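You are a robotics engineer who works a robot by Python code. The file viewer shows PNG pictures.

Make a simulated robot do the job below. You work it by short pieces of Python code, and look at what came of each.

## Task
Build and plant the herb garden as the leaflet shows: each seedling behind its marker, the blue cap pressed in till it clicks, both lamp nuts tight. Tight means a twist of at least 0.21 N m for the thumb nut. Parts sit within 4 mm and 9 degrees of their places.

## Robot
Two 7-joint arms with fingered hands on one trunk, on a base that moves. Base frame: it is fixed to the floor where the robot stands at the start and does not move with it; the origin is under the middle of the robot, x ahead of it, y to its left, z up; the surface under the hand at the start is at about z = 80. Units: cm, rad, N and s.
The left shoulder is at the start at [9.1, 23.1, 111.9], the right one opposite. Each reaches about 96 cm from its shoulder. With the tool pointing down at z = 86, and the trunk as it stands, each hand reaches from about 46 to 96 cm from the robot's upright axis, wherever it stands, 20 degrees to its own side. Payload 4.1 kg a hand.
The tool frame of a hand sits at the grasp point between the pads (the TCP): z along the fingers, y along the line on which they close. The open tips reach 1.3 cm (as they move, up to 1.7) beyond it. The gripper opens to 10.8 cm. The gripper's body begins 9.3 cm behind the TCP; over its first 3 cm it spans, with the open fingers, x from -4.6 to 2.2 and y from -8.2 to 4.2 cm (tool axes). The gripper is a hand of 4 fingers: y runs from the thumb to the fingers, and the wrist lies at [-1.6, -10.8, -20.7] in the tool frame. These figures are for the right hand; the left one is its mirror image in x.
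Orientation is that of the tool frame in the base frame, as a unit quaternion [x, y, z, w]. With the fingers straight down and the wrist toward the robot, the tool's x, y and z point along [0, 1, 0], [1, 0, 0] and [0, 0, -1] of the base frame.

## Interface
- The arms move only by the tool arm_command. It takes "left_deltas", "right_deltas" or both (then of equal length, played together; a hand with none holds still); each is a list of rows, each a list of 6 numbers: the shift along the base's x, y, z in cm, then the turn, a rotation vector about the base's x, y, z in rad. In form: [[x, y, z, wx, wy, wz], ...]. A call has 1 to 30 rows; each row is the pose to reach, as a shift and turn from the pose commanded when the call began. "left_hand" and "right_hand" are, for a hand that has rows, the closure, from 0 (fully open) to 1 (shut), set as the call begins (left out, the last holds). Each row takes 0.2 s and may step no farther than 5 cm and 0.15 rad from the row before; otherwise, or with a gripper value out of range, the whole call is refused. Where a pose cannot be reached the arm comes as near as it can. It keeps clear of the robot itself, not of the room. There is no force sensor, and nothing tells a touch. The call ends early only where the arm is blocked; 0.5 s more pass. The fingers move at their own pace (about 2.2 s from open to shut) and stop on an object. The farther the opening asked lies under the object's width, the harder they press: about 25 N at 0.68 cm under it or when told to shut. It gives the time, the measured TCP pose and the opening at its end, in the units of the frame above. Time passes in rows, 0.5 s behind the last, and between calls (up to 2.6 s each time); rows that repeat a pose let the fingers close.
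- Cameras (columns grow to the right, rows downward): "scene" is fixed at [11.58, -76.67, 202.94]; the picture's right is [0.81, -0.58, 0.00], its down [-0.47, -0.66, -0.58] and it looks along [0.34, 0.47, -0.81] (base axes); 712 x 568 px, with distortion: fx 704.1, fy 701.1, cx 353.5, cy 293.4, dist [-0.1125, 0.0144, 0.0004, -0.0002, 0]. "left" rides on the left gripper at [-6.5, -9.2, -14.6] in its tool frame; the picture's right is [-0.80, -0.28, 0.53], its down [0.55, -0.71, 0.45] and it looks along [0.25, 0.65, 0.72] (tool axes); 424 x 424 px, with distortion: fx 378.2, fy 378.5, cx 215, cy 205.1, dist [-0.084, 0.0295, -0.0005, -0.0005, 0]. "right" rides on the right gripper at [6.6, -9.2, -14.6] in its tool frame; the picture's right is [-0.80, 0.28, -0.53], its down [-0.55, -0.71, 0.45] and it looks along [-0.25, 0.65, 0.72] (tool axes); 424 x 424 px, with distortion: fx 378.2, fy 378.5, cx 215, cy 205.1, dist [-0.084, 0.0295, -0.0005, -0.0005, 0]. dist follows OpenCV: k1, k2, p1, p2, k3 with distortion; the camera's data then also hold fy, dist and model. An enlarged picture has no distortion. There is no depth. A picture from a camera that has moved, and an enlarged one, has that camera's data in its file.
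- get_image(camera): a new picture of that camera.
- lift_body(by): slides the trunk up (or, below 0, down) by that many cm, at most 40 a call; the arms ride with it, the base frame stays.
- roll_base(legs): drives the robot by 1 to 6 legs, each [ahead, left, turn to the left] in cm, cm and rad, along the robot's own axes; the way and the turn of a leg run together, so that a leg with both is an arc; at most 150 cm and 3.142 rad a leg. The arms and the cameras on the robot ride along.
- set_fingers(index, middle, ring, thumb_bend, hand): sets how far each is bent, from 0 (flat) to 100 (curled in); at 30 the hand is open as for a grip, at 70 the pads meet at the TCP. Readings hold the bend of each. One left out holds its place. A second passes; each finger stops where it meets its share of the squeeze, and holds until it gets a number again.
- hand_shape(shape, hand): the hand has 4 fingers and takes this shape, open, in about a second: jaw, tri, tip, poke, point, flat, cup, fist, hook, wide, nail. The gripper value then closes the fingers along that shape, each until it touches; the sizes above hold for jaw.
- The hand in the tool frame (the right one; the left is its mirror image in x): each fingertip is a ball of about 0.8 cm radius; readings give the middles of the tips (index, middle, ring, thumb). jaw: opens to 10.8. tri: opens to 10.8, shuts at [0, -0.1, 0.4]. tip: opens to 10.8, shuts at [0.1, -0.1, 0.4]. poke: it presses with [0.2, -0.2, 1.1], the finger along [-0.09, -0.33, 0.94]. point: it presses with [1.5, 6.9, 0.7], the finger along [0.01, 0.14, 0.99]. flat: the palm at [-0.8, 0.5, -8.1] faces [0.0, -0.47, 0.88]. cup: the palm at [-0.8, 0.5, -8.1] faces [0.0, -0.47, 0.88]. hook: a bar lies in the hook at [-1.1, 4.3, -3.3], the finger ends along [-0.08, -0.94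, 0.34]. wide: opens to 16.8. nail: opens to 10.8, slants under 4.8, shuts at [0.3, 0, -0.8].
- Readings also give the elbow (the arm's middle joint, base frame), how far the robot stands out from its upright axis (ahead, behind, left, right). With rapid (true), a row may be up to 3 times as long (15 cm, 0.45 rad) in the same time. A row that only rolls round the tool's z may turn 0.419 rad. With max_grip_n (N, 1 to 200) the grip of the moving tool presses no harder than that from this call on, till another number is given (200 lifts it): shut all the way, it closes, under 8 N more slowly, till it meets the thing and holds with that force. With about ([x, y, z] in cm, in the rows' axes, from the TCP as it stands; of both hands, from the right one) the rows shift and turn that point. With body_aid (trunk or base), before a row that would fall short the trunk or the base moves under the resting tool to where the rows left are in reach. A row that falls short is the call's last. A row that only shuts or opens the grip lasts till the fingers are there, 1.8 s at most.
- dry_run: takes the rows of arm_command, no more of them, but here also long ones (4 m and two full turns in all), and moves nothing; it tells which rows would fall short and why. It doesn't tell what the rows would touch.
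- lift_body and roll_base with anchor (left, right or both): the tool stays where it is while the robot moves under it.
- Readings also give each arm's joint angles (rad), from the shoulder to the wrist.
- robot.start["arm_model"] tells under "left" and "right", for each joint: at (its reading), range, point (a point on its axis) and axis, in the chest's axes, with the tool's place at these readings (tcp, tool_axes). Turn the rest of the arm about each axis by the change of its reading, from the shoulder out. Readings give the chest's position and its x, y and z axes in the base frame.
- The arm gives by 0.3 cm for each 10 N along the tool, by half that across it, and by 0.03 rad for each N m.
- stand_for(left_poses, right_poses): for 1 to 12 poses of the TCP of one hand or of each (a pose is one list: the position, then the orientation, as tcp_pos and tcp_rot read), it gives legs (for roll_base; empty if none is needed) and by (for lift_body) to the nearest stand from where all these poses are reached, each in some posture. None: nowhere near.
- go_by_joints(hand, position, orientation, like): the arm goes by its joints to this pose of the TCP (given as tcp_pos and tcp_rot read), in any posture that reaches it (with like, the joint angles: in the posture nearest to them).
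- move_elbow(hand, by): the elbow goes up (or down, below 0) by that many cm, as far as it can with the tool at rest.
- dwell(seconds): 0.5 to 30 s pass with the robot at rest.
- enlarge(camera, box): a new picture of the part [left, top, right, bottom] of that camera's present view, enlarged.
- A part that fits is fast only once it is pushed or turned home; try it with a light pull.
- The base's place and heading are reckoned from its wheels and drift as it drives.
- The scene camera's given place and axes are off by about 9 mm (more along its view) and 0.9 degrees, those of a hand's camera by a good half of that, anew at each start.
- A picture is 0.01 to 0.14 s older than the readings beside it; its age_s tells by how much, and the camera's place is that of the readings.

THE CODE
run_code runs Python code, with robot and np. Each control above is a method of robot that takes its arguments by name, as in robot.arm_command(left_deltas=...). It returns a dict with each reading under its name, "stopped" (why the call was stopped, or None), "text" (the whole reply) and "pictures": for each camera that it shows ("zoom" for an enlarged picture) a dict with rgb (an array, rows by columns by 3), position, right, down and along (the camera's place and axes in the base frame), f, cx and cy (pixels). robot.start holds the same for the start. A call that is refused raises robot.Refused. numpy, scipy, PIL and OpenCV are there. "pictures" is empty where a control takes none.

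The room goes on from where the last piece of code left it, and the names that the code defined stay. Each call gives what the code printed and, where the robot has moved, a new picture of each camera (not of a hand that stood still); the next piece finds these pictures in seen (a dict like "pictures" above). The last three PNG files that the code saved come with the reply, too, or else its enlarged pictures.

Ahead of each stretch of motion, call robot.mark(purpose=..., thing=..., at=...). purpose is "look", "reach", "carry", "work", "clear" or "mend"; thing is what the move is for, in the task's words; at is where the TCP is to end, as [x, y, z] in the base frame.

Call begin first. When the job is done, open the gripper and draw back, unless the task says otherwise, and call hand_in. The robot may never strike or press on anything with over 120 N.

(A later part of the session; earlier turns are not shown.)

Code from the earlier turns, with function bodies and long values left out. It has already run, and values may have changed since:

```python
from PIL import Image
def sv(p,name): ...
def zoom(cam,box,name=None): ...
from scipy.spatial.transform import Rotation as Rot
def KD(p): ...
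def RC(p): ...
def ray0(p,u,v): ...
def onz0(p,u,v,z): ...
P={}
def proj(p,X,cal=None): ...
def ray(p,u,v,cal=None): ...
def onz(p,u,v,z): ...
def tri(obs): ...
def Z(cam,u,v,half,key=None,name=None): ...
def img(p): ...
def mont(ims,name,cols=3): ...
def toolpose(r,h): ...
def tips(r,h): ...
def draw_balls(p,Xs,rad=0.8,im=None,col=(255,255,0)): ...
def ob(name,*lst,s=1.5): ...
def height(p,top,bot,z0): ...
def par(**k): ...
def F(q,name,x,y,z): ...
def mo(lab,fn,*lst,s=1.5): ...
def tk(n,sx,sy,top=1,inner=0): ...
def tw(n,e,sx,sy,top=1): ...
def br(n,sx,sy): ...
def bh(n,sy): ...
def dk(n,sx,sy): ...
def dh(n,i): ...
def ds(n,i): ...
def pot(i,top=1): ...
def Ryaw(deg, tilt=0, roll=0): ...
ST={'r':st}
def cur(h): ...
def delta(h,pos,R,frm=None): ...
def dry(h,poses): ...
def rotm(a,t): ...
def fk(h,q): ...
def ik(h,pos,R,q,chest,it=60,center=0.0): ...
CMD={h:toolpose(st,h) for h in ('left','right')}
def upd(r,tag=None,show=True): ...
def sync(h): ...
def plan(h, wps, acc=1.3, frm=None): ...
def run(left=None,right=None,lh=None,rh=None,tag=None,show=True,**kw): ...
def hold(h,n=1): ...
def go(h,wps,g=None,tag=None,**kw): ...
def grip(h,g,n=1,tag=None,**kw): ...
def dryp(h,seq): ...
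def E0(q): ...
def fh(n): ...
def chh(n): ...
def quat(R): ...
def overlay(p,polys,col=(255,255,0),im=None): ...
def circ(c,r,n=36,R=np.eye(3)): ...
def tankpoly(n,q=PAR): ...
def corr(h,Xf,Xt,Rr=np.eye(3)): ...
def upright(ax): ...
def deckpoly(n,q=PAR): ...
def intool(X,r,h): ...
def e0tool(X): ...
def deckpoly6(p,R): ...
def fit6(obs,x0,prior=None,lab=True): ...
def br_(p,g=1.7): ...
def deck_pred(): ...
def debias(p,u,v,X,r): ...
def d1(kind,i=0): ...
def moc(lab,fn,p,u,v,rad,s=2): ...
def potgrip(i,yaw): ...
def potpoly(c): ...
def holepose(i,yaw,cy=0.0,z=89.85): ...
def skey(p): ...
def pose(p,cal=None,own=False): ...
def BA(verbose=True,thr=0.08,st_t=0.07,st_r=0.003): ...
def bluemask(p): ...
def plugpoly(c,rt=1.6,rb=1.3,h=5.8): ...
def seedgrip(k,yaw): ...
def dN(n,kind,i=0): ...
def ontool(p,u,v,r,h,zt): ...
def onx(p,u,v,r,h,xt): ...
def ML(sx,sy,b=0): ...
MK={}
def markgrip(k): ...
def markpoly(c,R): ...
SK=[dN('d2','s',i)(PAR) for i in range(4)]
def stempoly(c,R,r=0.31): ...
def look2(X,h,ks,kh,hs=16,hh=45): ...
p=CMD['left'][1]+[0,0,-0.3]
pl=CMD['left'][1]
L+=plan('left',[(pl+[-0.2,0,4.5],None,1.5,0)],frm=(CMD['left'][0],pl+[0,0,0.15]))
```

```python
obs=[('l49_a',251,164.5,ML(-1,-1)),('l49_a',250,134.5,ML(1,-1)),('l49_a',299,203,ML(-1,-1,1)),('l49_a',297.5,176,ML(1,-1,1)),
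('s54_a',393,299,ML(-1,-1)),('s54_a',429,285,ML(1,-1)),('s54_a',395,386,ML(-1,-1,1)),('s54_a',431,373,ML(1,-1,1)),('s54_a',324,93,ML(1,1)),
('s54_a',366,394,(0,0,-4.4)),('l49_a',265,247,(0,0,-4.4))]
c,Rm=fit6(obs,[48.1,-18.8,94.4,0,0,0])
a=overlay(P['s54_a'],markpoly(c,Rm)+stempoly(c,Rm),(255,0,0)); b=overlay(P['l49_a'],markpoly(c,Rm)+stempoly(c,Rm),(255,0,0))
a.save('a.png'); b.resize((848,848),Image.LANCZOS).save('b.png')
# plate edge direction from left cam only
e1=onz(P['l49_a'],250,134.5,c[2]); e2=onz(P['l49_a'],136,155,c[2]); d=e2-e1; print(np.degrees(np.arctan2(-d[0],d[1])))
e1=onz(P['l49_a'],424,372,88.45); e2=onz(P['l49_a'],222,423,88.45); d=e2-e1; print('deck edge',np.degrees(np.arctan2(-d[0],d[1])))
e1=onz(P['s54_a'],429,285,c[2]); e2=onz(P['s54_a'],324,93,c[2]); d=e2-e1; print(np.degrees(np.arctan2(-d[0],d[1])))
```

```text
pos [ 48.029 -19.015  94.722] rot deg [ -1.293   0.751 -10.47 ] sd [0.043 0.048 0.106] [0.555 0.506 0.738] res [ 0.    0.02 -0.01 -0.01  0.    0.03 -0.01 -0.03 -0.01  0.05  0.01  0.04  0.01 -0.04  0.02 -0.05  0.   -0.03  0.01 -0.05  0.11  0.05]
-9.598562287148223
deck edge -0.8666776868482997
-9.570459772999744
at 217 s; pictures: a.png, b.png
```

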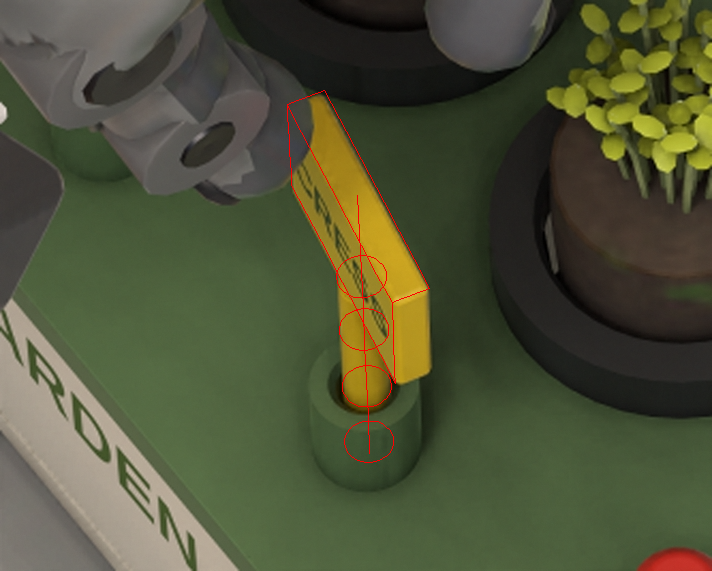

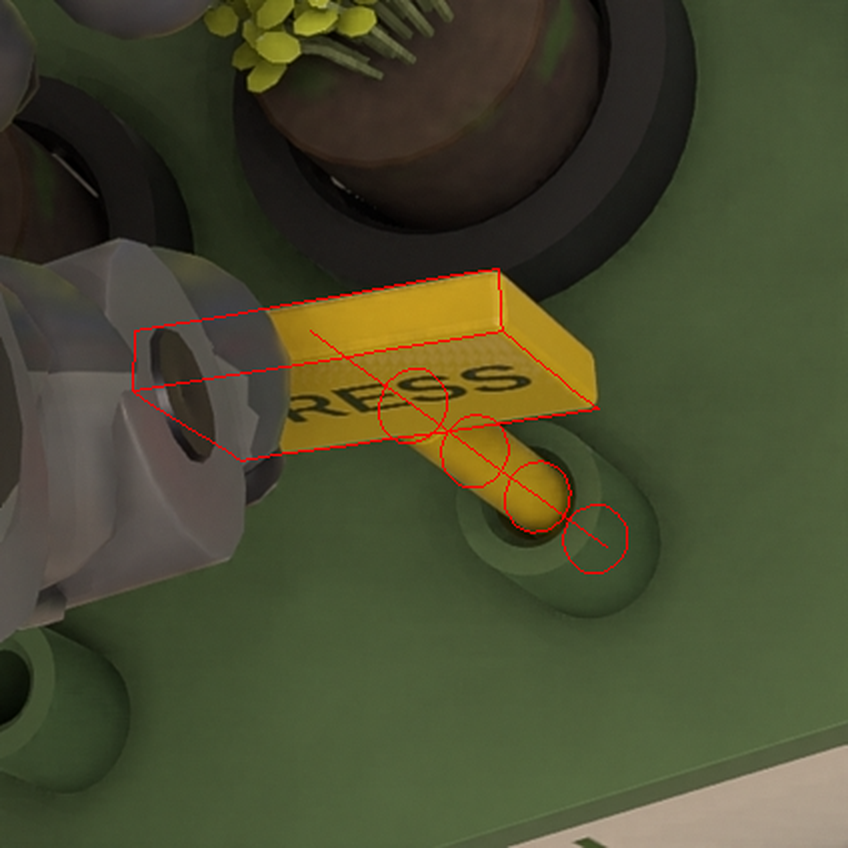

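```python
print(ST['r']['left_fingertips'])
robot.mark(purpose='mend',thing='cress marker',at=[48.1,-18.8,94.05])
R=Ryaw(3.0)
r=go('left',[([48.08,-18.8,96.3],R,1.5,0.8),([48.08,-18.8,94.05],R,0.9,0)])
print(r['left_fingertips'])
r=grip('left',0.96,1)
print(r['left_fingertips'])
look2(np.array([48.1,-18.9,92.5]),'left','s55','l50',16,45)
```

```text
[[-0.87, 1.56, 0.37], [0.92, 1.41, 0.4], [2.74, -0.78, -6.02], [0.04, -1.7, 0.34]]
t 219.1 stopped None
  left [ 48.18 -18.92  94.  ] yaw 3.2 err [ 0.1  -0.12 -0.05] [0.001 0.001 0.004] open 1.7 [65.0, 64.0, 95.0, 63.0]
  right [ 50.36 -41.73  86.79] yaw 1.6 err [-0.017 -0.016 -0.111] [-0.004 -0.007  0.   ] open 0.0 [68.0, 69.0, 100.0, 70.0]
[[-0.87, 1.56, 0.37], [0.92, 1.41, 0.4], [2.74, -0.78, -6.02], [0.04, -1.7, 0.34]]
t 220.2 stopped None
  left [ 48.17 -18.92  94.01] yaw 3.2 err [ 0.09 -0.12 -0.04] [0.001 0.001 0.004] open 0.75 [70.0, 70.0, 96.0, 67.0]
  right [ 50.36 -41.73  86.79] yaw 1.6 err [-0.017 -0.016 -0.111] [-0.004 -0.007  0.   ] open 0.0 [68.0, 69.0, 100.0, 70.0]
[[-0.9, 0.94, 0.38], [0.99, 0.75, 0.26], [2.65, -0.63, -6.18], [-0.13, -0.79, 0.22]]
at 220 s; pictures: scene, left, a.png, b.png
```

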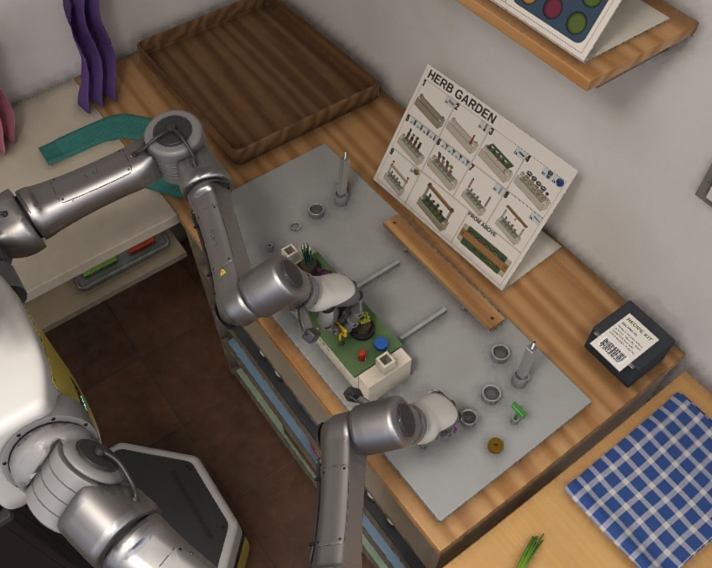

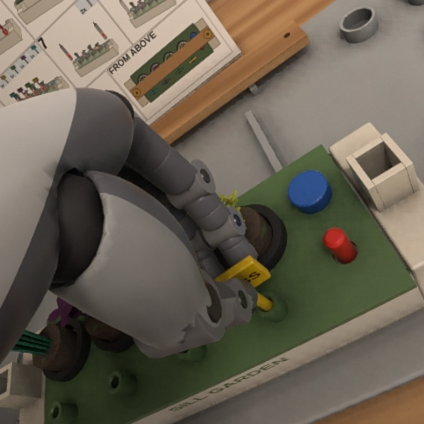

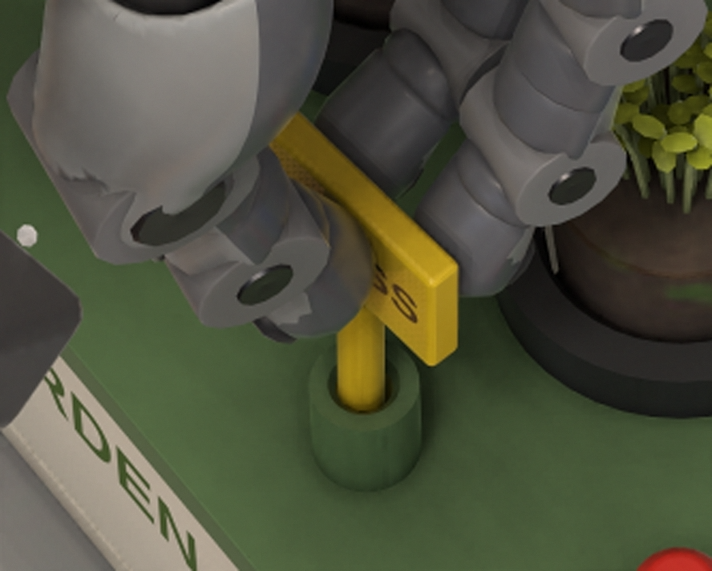

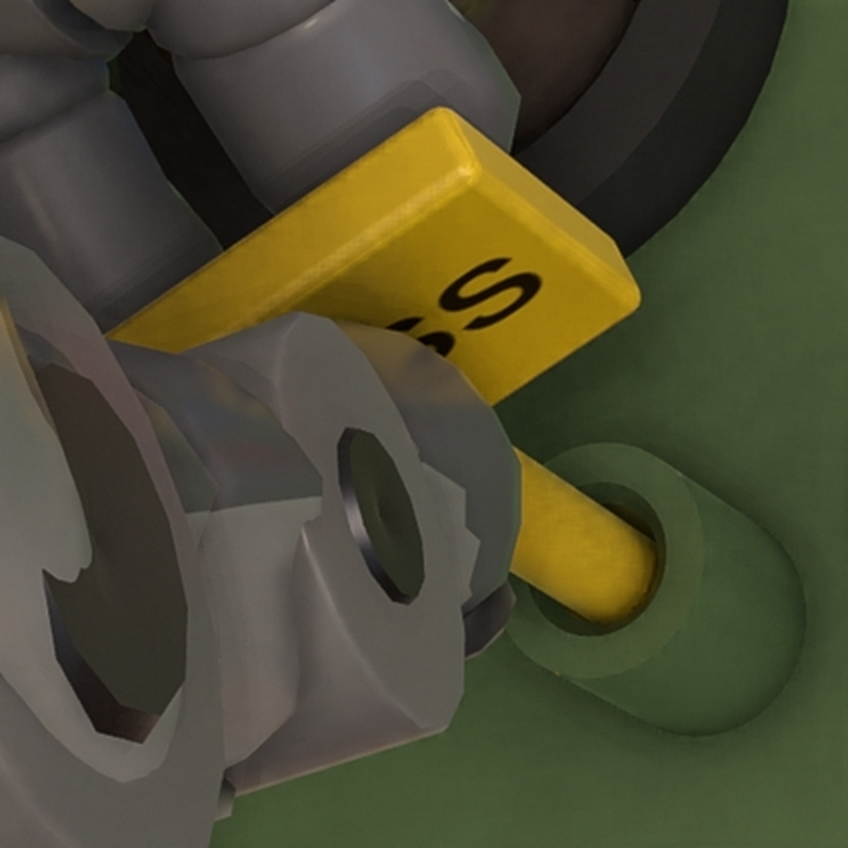

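```python
def eyaw(k,a,b,z):
    e1=onz(P[k],*a,z); e2=onz(P[k],*b,z); d=e2-e1
    if d[1]<0: d=-d
    return round(float(np.degrees(np.arctan2(-d[0],d[1]))),1)
print(eyaw('s55_a',(459,263),(296,112),94.45), eyaw('l50_a',(219,53),(54,168),94.45), eyaw('l50_a',(320,150),(247,203),92.65))
```

```text
7.7 6.9 9.2
at 220 s; pictures: none, as the robot has not moved
```

```python
pl=CMD['left'][1]; R=Ryaw(-1.5)
robot.mark(purpose='mend',thing='cress marker',at=list(pl))
r=run(left=[(pl,R)],show=False)
robot.mark(purpose='clear',thing='cress marker',at=list(pl+[0,0,4.5]))
L=[(pl,R)]*2+plan('left',[(pl+[-0.1,0,4.5],None,1.5,0)])
r=run(left=L,lh=0.84)
look2(np.array([48.1,-18.9,92.5]),'left','s56','l51',16,60)
```

```text
t 223.4 stopped None
  left [ 48.12 -18.73  98.64] yaw -1.5 err [0.14 0.07 0.09] [0.004 0.004 0.001] open 1.82 [63.0, 64.0, 95.0, 63.0]
  right [ 50.37 -41.73  86.79] yaw 1.6 err [-0.007 -0.016 -0.111] [-0.004 -0.007  0.   ] open 0.06 [69.0, 70.0, 100.0, 69.0]
at 223 s; pictures: scene, left, a.png, b.png
```

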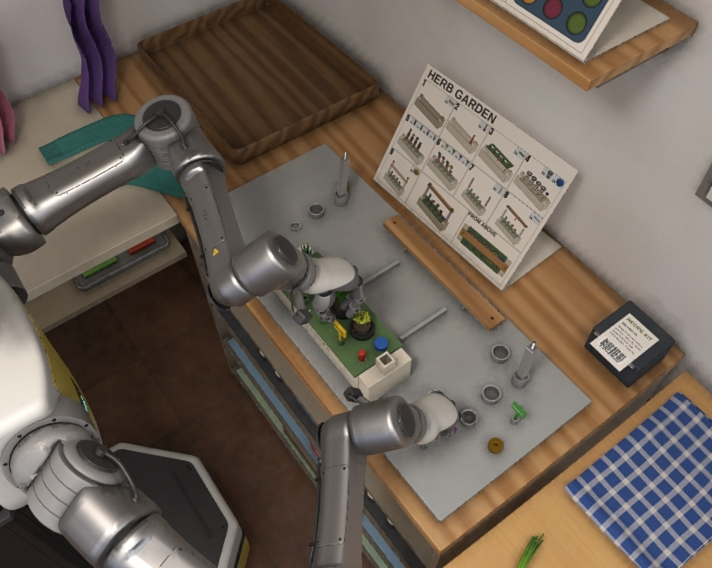

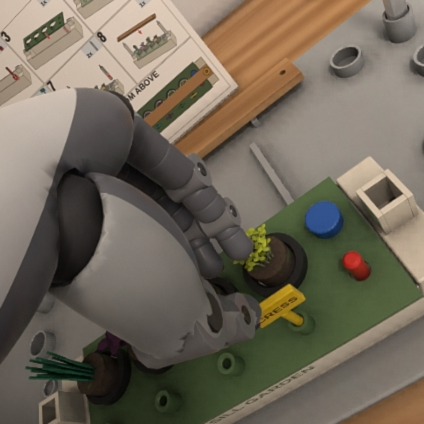

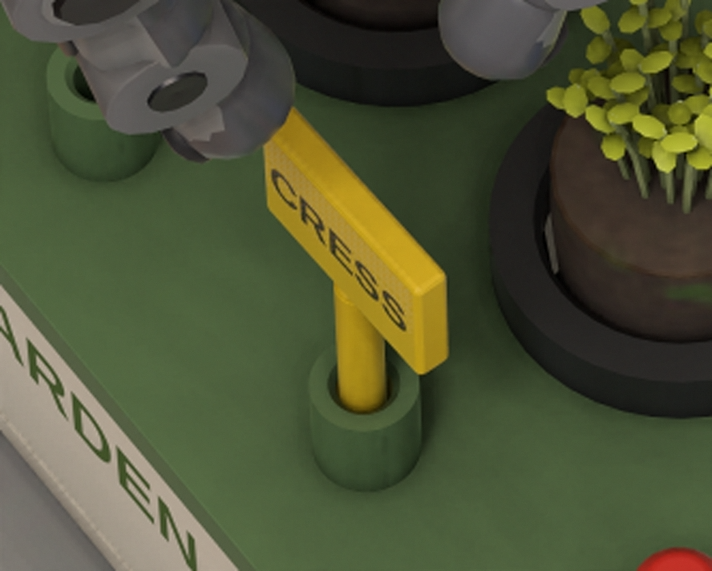

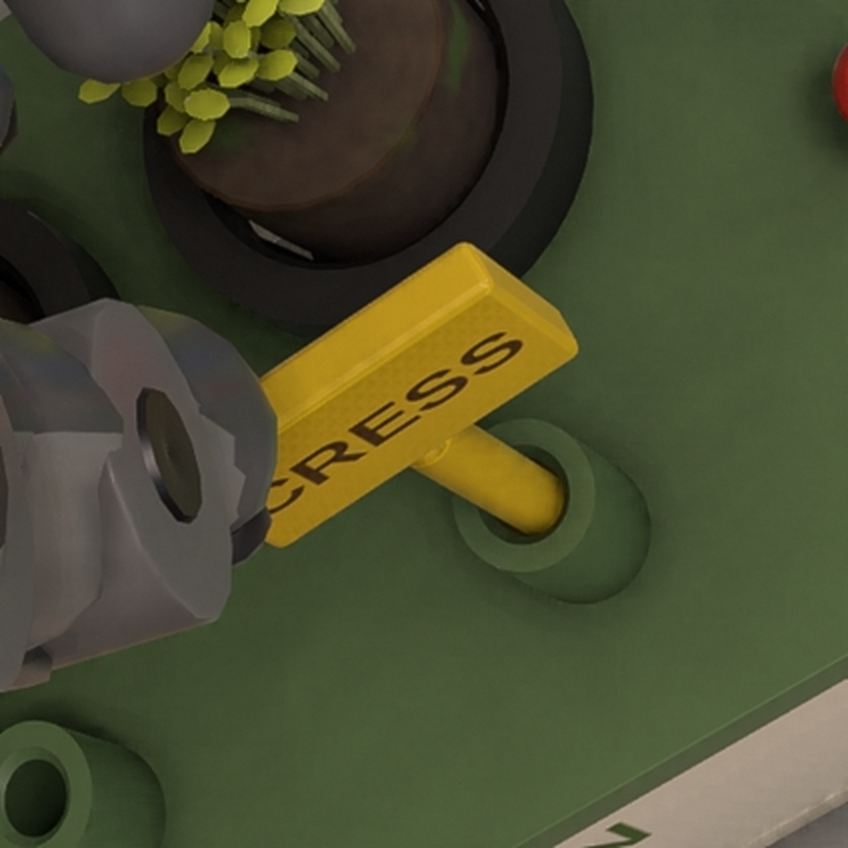

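```python
print(eyaw('s56_a',(447,275),(294,107),94.45), eyaw('l51_a',(232,120),(130,190),94.45), eyaw('l51_a',(290,176),(140,274),92.65))
print(ST['r']['right_fingertips'])
look2(np.array([50.3,-41.7,85]),'right','s57','r50',16,45)
```

```text
3.1 3.4 2.8
[[1.0, 0.66, 0.52], [-0.91, 0.77, 0.38], [-2.67, -0.51, -7.21], [0.04, -0.93, 0.29]]
at 223 s; pictures: a.png, b.png
```

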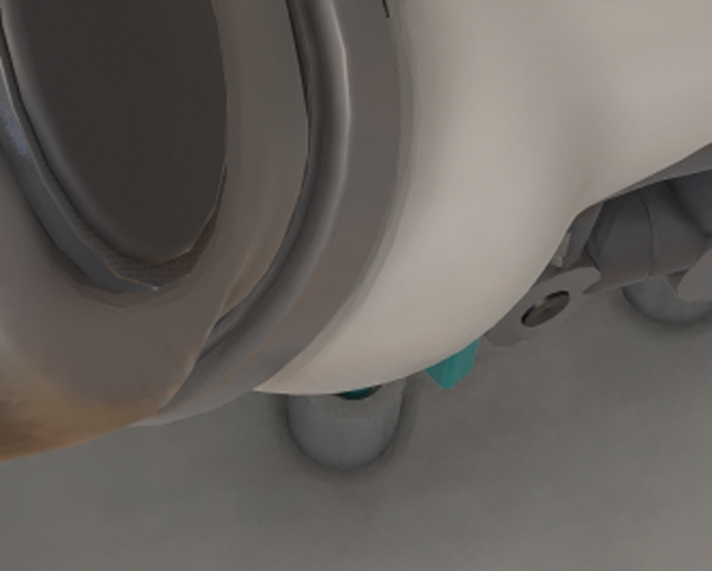

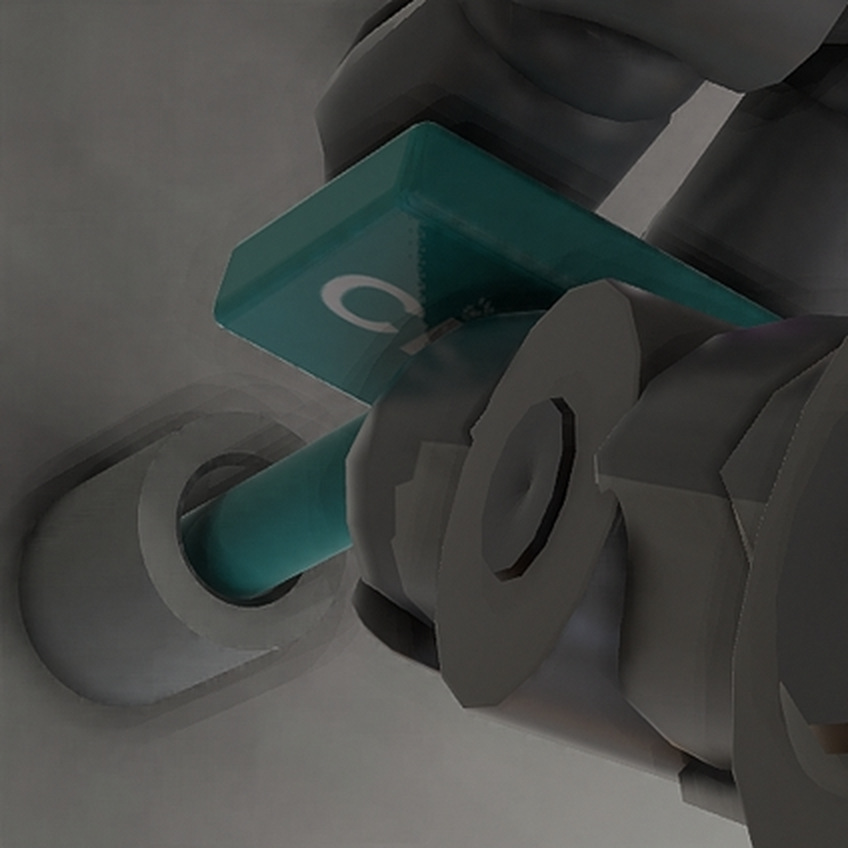

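```python
print(eyaw('r50_a',(212.5,59.5),(390,160),87.1), eyaw('r50_a',(106,161.5),(184,202),85.3))
obs=[('r50_a',212.5,59.5,ML(1,1)),('r50_a',200,97,ML(-1,1)),('r50_a',106,161.5,ML(-1,1,1)),('r50_a',116,125,ML(1,1,1)),('r50_a',121,270,(0,0,-4.4))]
c,Rm=fit6(obs,[50.3,-41.75,87.12,0,0,0],prior=[.3,.3,.05,.1,.1,.2])
b=overlay(P['r50_a'],markpoly(c,Rm)+stempoly(c,Rm),(255,0,0))
b.resize((848,848),Image.LANCZOS).save('b.png')
u=proj(P['s57'],np.array([72,16,89.])); print(u)
a=Z('scene',u[0],u[1],34,'s57_b'); img(a).save('a.png')
print(tri([('s41_b',404,32),('l42_b',103,87)]))
img(P['l42_b']).resize((848,848),Image.LANCZOS).save('c.png')
```

```text
4.7 5.4
pos [ 50.489 -41.865  87.124] rot deg [0.519 2.968 7.914] sd [0.092 0.032 0.05 ] [0.608 1.163 2.697] res [-0.02 -0.02 -0.    0.05  0.01  0.01  0.02 -0.05 -0.01  0.01]
[341.538 177.308]
(array([73.21 , 15.976, 96.091]), [0.044, 0.044])
at 223 s; pictures: b.png, a.png, c.png
```

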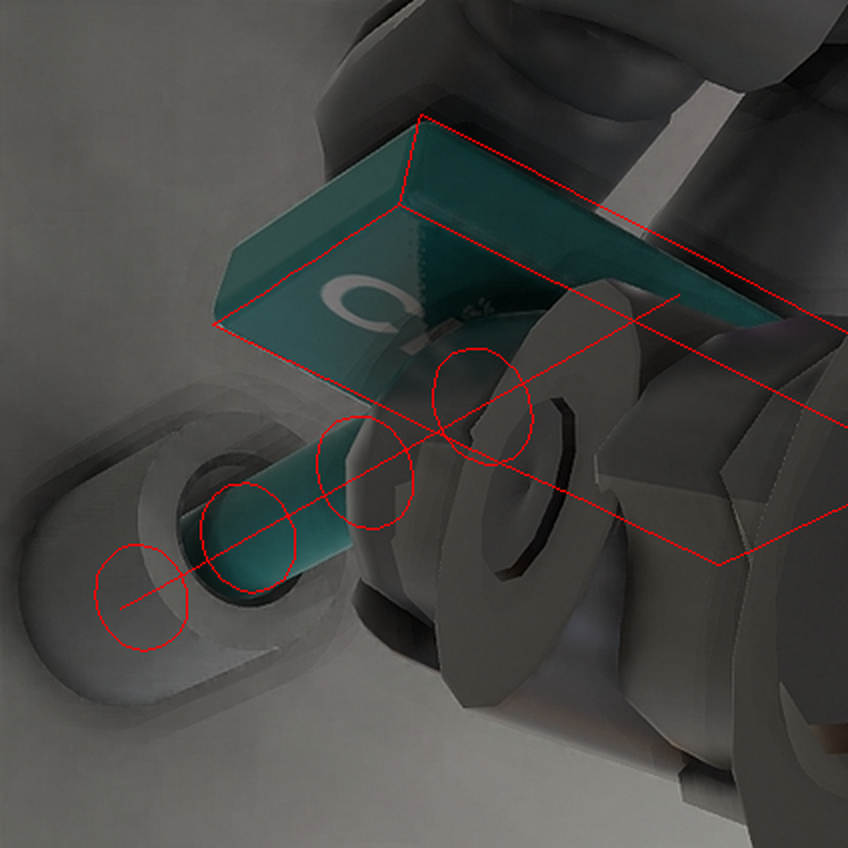

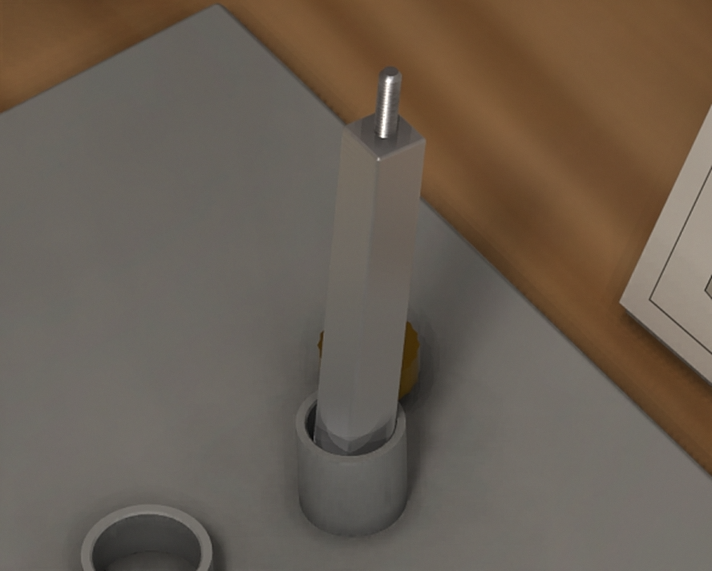

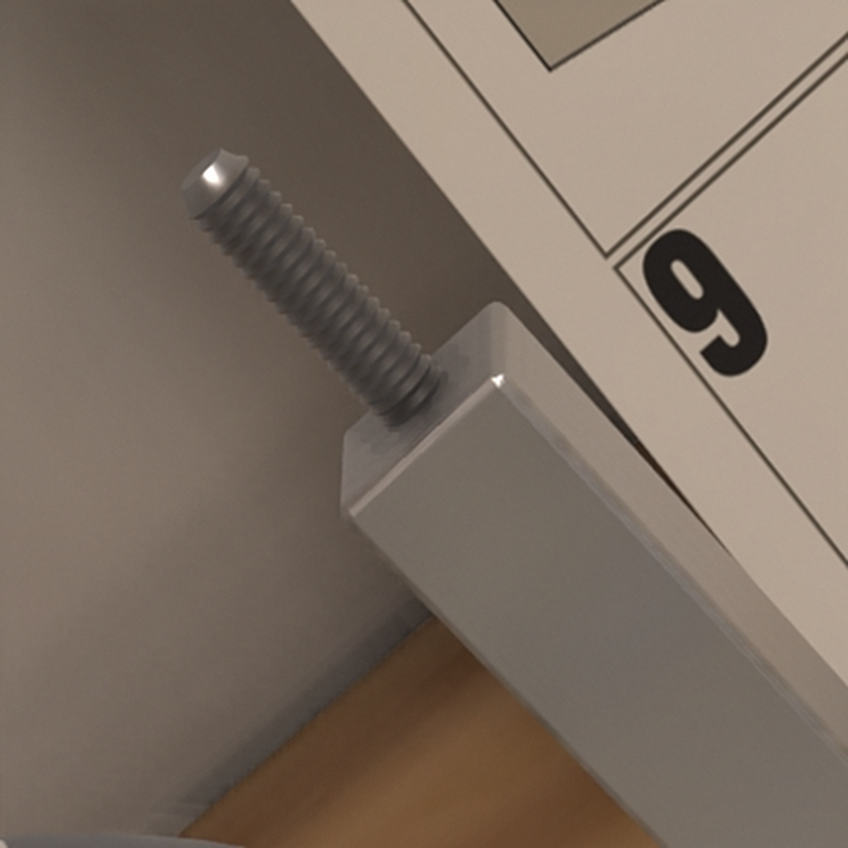

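```python
Rt=Rot.from_euler('z',1.65,degrees=True).as_matrix()
Rm=Rot.from_rotvec(np.radians([0.5,2.5,5.5])).as_matrix(); c=np.array([50.40,-41.80,87.15])
tip=c+Rm@np.array([0,0,-5.88])
print(SK)
s0=np.array(SK[0] if not isinstance(SK,dict) else SK[0])
p,R=corr('right',tip,s0+[0,0,0.65],Rt@Rm.T); print(p)
pr=CMD['right'][1]
Rs=plan('right',[(pr+[0,0,3.0],None,1.2,0.8),([48.5,-35,101.5],R,4,4),([46.8,-4,101.5],R,4.2,3.5),(p+[0,0,1.5],R,2,1),(p,R,1,0)])
pl=CMD['left'][1]
Ls=plan('left',[(pl+[2,5,3.5],None,3,3),([72.7,16,101.5],Ryaw(2),4.2,0)])
print(len(Rs),len(Ls)); dryp('right',Rs); dryp('left',Ls)
```

```text
[array([47.642, -1.367, 89.884]), array([47.805, -7.171, 89.884]), array([ 47.968, -12.975,  89.884]), array([ 48.132, -18.779,  89.884])]
[47.635 -1.282 96.163]
19 13
right hand would fall short: row 9, 10, 11, 12, 13, 14, 15, 16, 17, 18, 19 (row 9: the arm would meet the other arm; short by 2.4 cm and 0.0 rad; the last pose is in reach with the trunk moved by 10.0 cm; with body_aid the robot looks for a place from which the rows are in reach)
every row is in reach
at 223 s; pictures: scene
```

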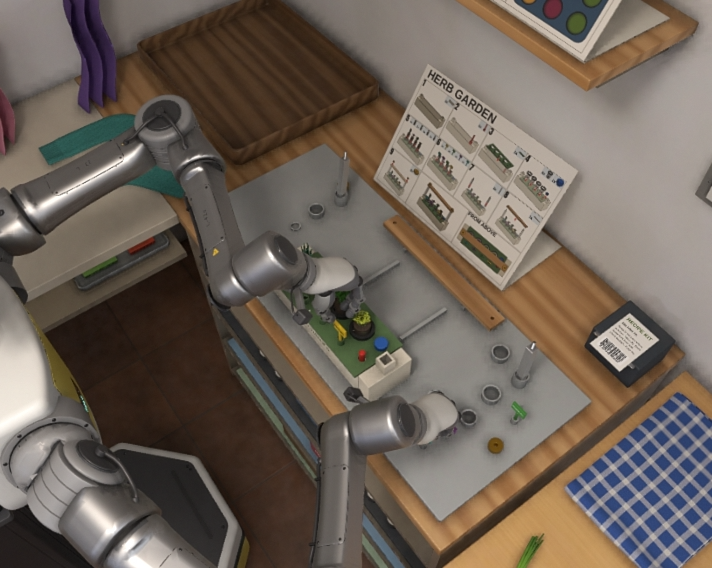

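```python
def dry2(Ls,Rs):
    n=max(len(Ls),len(Rs)); Ls=list(Ls)+[Ls[-1]]*(n-len(Ls)); Rs=list(Rs)+[Rs[-1]]*(n-len(Rs))
    t=robot.dry_run(left_deltas=[delta('left',p,R,CMD['left']) for p,R in Ls[:30]],right_deltas=[delta('right',p,R,CMD['right']) for p,R in Rs[:30]])['text'].split('\n')[0]
    print(t); return 'every row' in t
if dry2(Ls,Rs):
    robot.mark(purpose='carry',thing='chives marker',at=list(p))
    r=run(left=Ls,right=Rs,lh=0.6,max_grip_n=8)
    print(r['right_fingertips'])
    look2(s0+[0,0,3.2],'right','s58','r51',16,48)
```

```text
every row is in reach
t 228.5 stopped None
  left [ 72.67  15.92 101.52] yaw 2.3 err [-0.03 -0.08  0.02] [0.001 0.007 0.005] open 4.04 [54.0, 54.0, 95.0, 55.0]
  right [47.49 -1.2  96.04] yaw -2.0 err [-0.145  0.082 -0.123] [ 0.001 -0.003  0.004] open 0.0 [69.0, 70.0, 100.0, 70.0]
[[1.0, 0.66, 0.52], [-0.91, 0.77, 0.38], [-2.67, -0.51, -7.21], [0.07, -1.01, 0.4]]
at 228 s; pictures: scene, right, left, a.png, b.png
```

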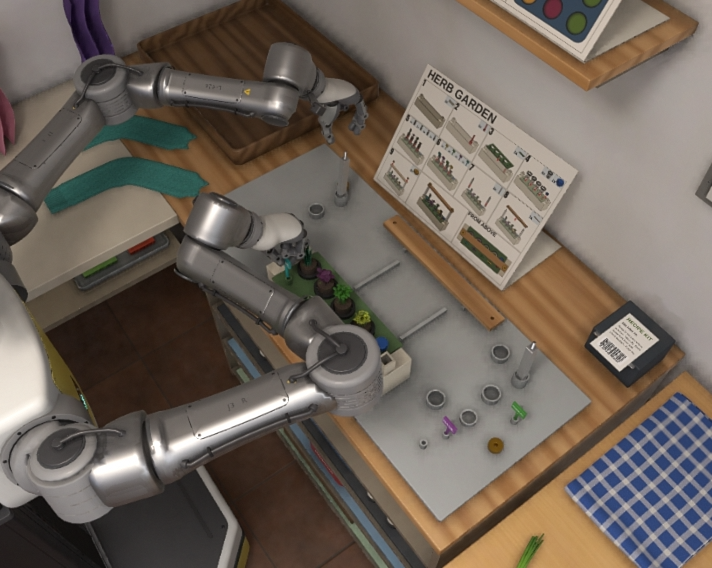

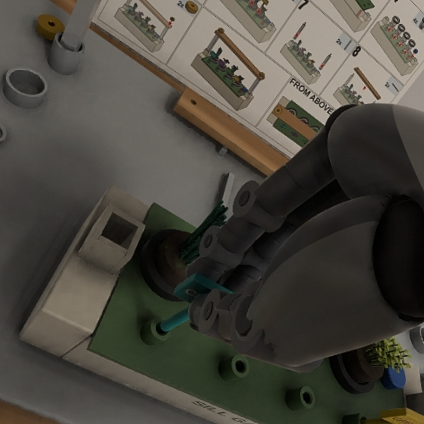

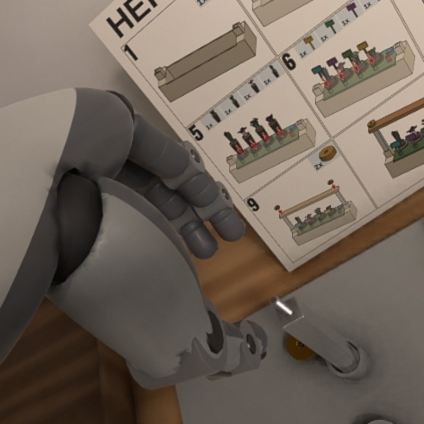

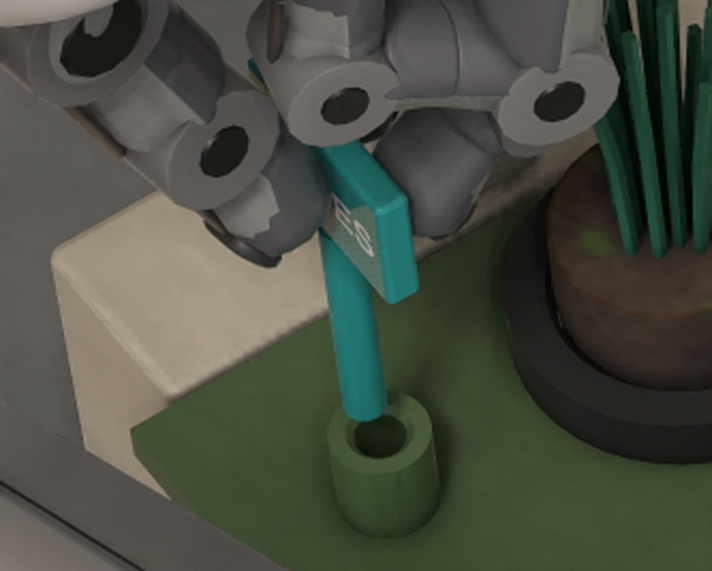

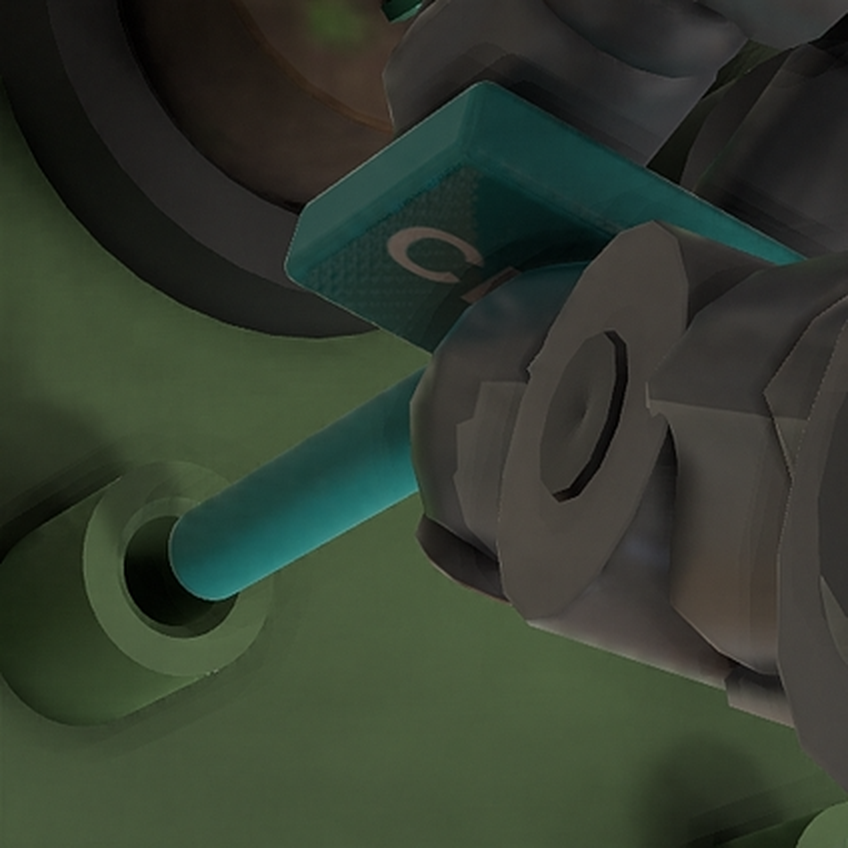

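```python
def mfit(ks,kr,S,Rr,x0,tipS,tipR,sockS,sockR):
    obs=[(ks,*S[0],ML(-1,-1)),(ks,*S[1],ML(1,-1)),(ks,*S[2],ML(-1,-1,1)),(ks,*S[3],ML(1,-1,1))]
    obs+=[(kr,q[0]/2,q[1]/2,l) for q,l in zip(Rr,[ML(1,1),ML(-1,1),ML(-1,1,1),ML(1,1,1)])]
    obs+=[(ks,*tipS,(0,0,-5.7)),(kr,tipR[0]/2,tipR[1]/2,(0,0,-5.7))]
    c,Rm=fit6(obs,list(x0)+[0,0,0])
    T,e=tri([(ks,*tipS),(kr,tipR[0]/2,tipR[1]/2)]); Sx,e2=tri([(ks,*sockS),(kr,sockR[0]/2,sockR[1]/2)])
    print('tip',T,e,'fit tip',c+Rm@np.array([0,0,-5.7]),'sock',Sx,e2)
    pol=markpoly(c,Rm)+stempoly(c,Rm)+[circ(Sx,0.68,36),circ(Sx,0.46,36)]
    overlay(P[ks],pol,(255,0,0)).save('a.png'); overlay(P[kr],pol,(255,0,0)).resize((848,848),Image.LANCZOS).save('b.png')
    return c,Rm,T,Sx
c,Rm,T,Sx=mfit('s58_a','r51_a',[(381,206),(410,194),(391,305),(419,292)],[(483,79),(462,150),(283,277),(301,208)],[47.5,-1.3,96.4],(364,403),(212,553),(381,432.5),(178,568.5))
```

```text
pos [47.55  -1.234 96.386] rot deg [-0.877  1.323  3.125] sd [0.023 0.02  0.033] [0.436 0.43  0.679] res [-0.01  0.13  0.02  0.05 -0.01 -0.02  0.04 -0.09 -0.05 -0.03 -0.05  0.03  0.01  0.01  0.03 -0.05 -0.07 -0.02  0.06  0.01]
tip [47.484 -1.305 90.563] [0.021, 0.021] fit tip [47.421 -1.325 90.688] sock [47.621 -1.38  89.854] [0.035, 0.035]
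at 228 s; pictures: a.png, b.png
```

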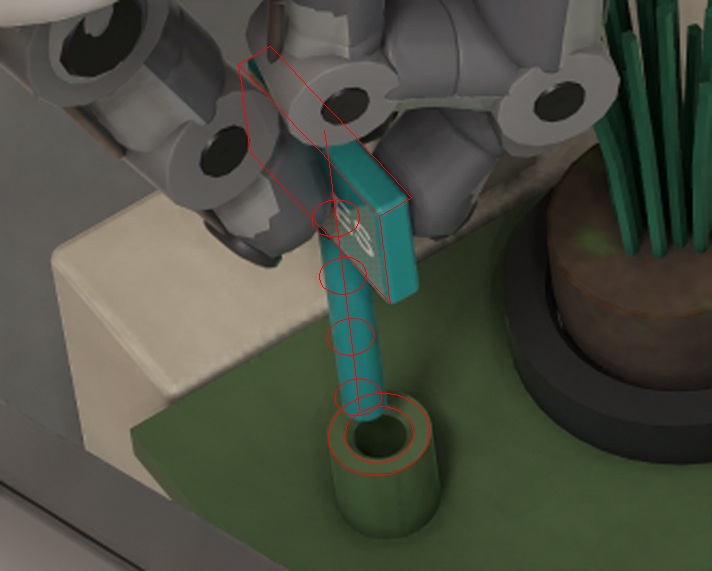

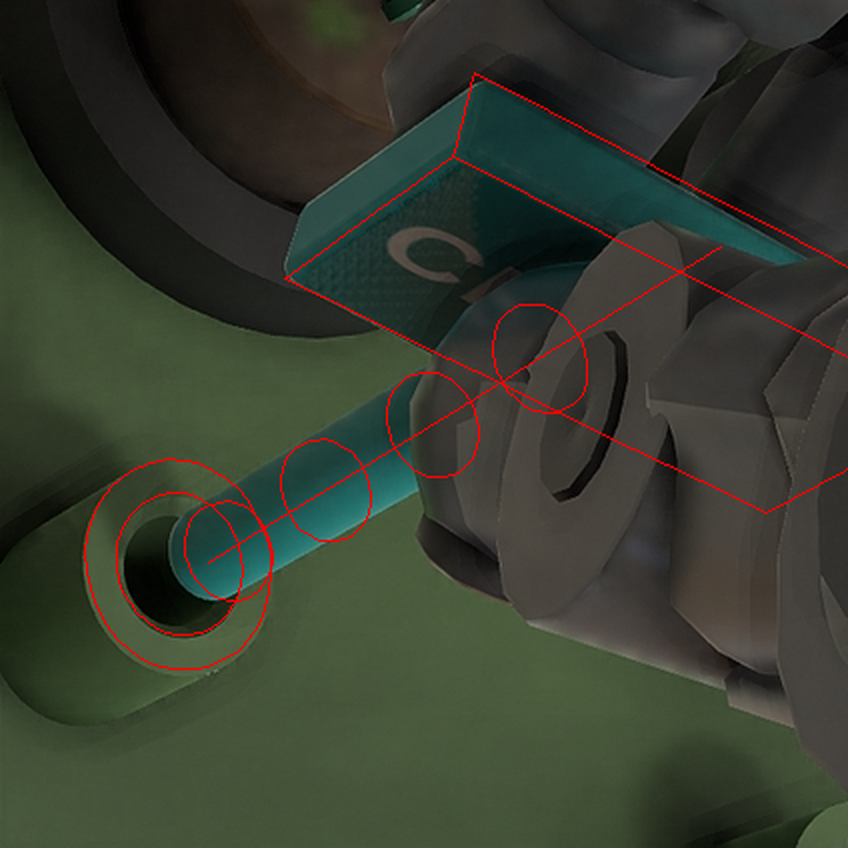

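```python
p0,R=corr('right',T,T+[0.11,-0.06,0],Rot.from_rotvec(np.radians([0.6,-0.8,-0.8])).as_matrix())
p=p0+[0,0,-2.2]
robot.mark(purpose='work',thing='chives marker',at=list(p))
r=go('right',[(p0+[0,0,-0.35],R,0.4,0.1),(p,R,0.5,0)],max_grip_n=8)
print(r['right_fingertips'])
look2(s0+[0,0,2.2],'right','s59','r52',16,48)
```

```text
t 230.2 stopped None
  left [ 72.66  15.93 101.54] yaw 2.3 err [-0.04 -0.07  0.04] [0.001 0.007 0.005] open 4.04 [54.0, 54.0, 95.0, 55.0]
  right [47.5  -1.32 93.94] yaw -3.0 err [-0.167  0.083 -0.025] [-0.003 -0.003  0.001] open 0.02 [69.0, 70.0, 100.0, 69.0]
[[1.0, 0.66, 0.52], [-0.91, 0.77, 0.38], [-2.67, -0.51, -7.21], [0.09, -0.85, 0.34]]
at 230 s; pictures: scene, right, a.png, b.png
```

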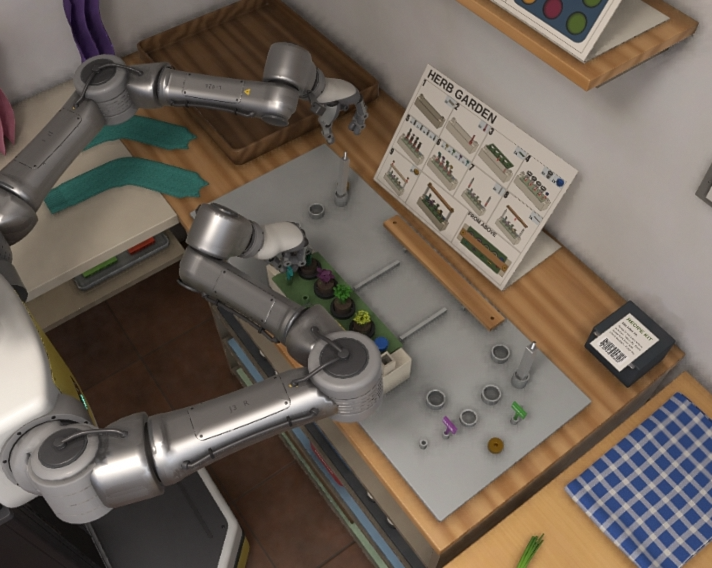

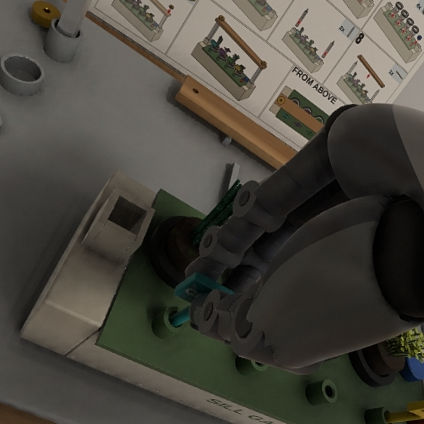

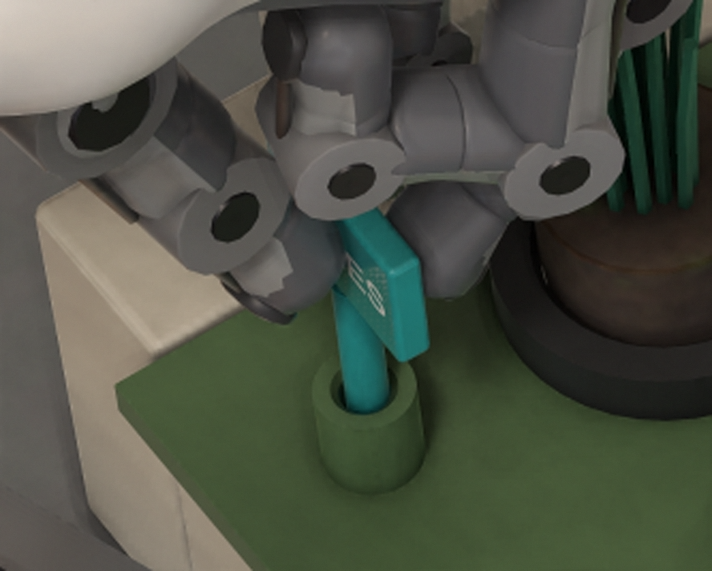

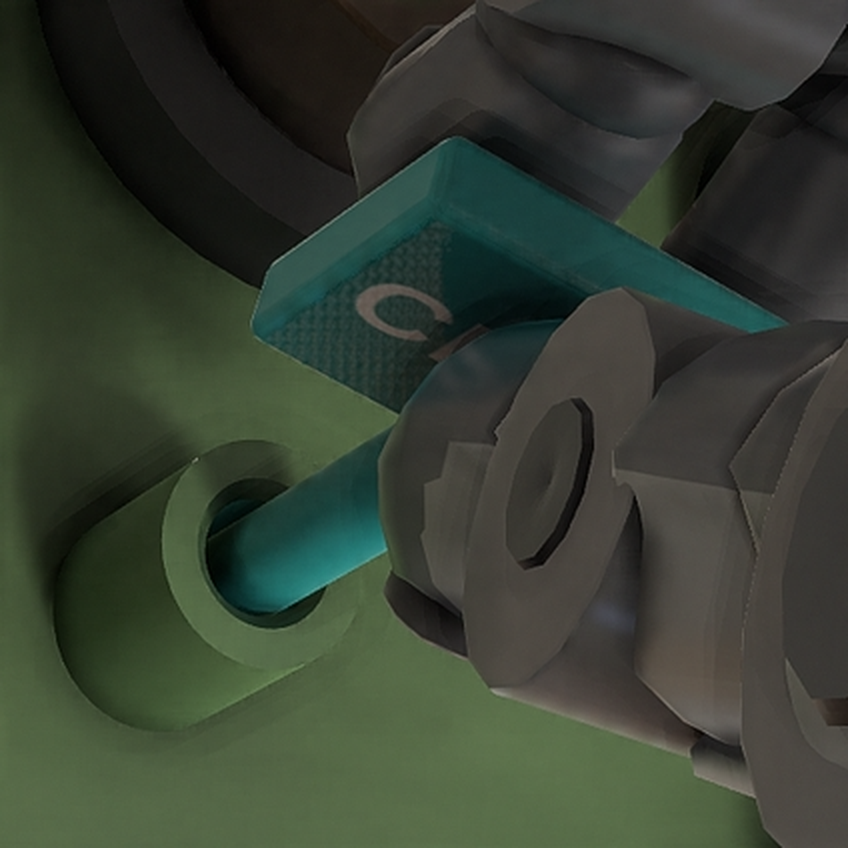

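```python
p=CMD['right'][1]+[0.08,0,-0.15]
robot.mark(purpose='work',thing='chives marker',at=list(p))
r=run(right=[(p,CMD['right'][0])],rh=0.96,max_grip_n=8)
print(r['right_fingertips'])
look2(s0+[0,0,2.2],'right','s60','r53',16,48)
```

```text
t 230.9 stopped None
  left [ 72.7   15.93 101.49] yaw 2.3 err [ 0.   -0.07 -0.01] [0.001 0.007 0.005] open 4.04 [54.0, 54.0, 95.0, 55.0]
  right [47.74 -1.59 93.75] yaw -3.0 err [-0.007 -0.187 -0.065] [-0.003 -0.003  0.001] open 0.23 [68.0, 68.0, 100.0, 69.0]
[[0.95, 0.85, 0.47], [-0.93, 1.02, 0.37], [-2.67, -0.51, -7.21], [0.1, -1.15, 0.31]]
at 231 s; pictures: scene, a.png, b.png
```

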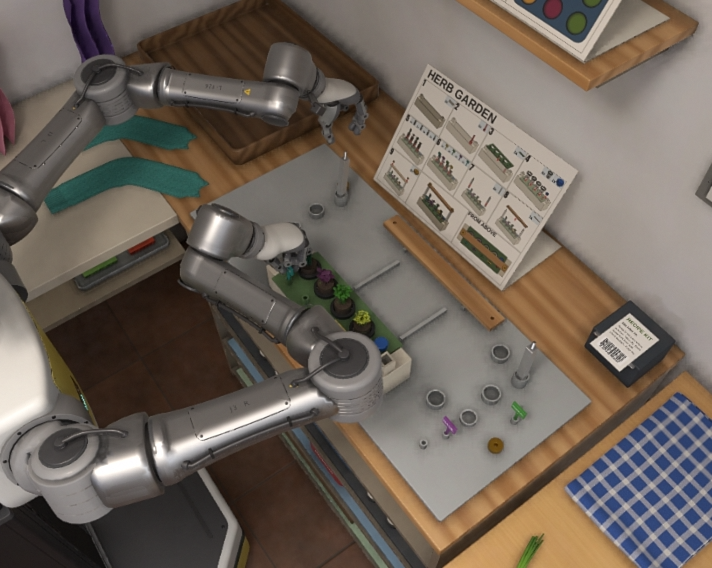

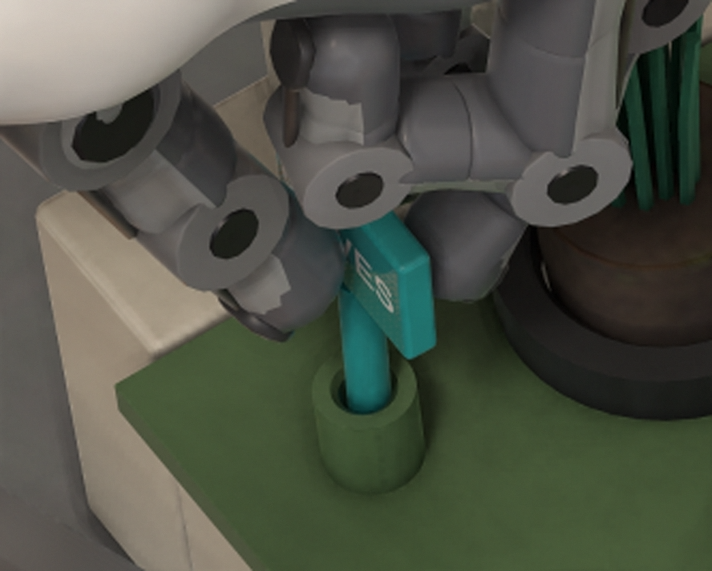

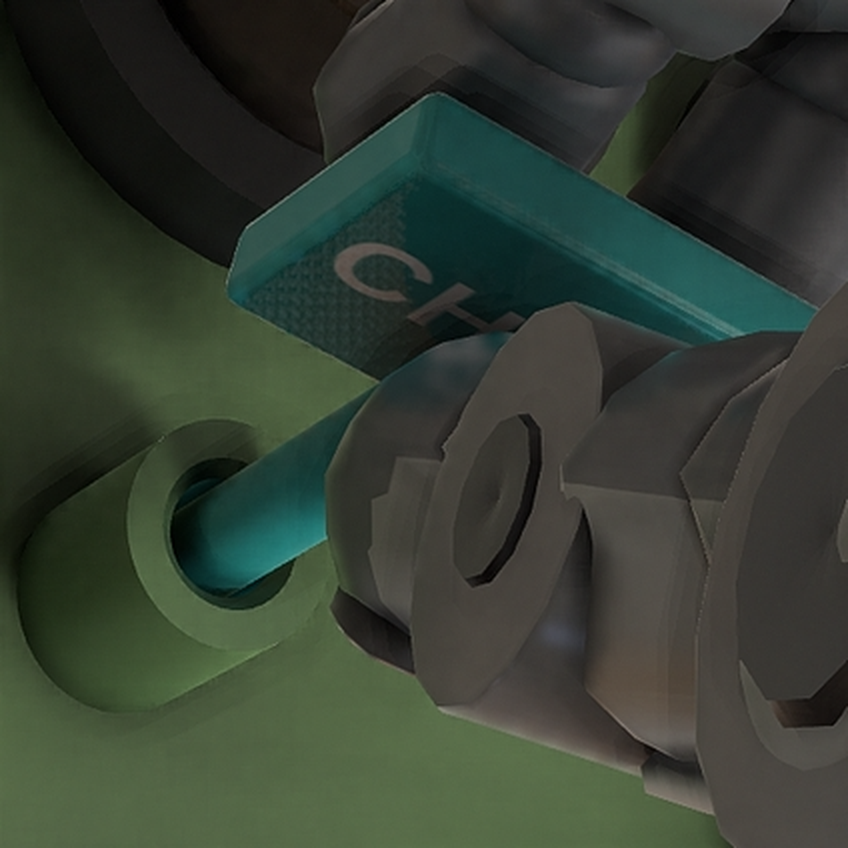

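```python
yw=eyaw('r53_a',(220,45.5),(406,152.5),94.3); print(yw, MK.keys())
kb=[k for k in MK if 'bas' in k][0]
pg,Rg=markgrip(kb); print(pg)
if abs(yw-1.65)<4:
    pr,Rr=CMD['right'][1],CMD['right'][0]
    S=[(pr,Rr)]*2+plan('right',[(pr+[-0.1,0,4.0],None,1.6,1.2),([47.6,-12,99],Rg,4,3),([52,-36,98.5],Rg,4.2,5),(pg+[0,0,3.5],Rg,3.5,1.5),(pg,Rg,1.3,0)])
    print(len(S)); dryp('right',S)
    robot.mark(purpose='reach',thing='basil marker',at=list(pg))
    r=run(right=S,rh=0.8,max_grip_n=8)
    look2(pg+[0,0,-1.5],'right','s61','r54',16,55)
    u=proj(P['s61'],s0+[0,0,2.5]); img(Z('scene',u[0],u[1],16,'s61_b')).save('a.png')
```

```text
-0.1 dict_keys(['cress', 'chives', 'basil', 'parsley'])
[ 54.926 -42.61   86.822]
19
every row is in reach
t 236.3 stopped None
  left [ 72.68  15.85 101.56] yaw 2.3 err [-0.02 -0.15  0.06] [0.001 0.007 0.005] open 4.04 [54.0, 54.0, 95.0, 55.0]
  right [ 54.9  -42.59  86.72] yaw 2.1 err [-0.026  0.02  -0.102] [ 0.    -0.008  0.001] open 2.05 [62.0, 62.0, 95.0, 63.0]
at 236 s; pictures: scene, right, b.png, a.png
```

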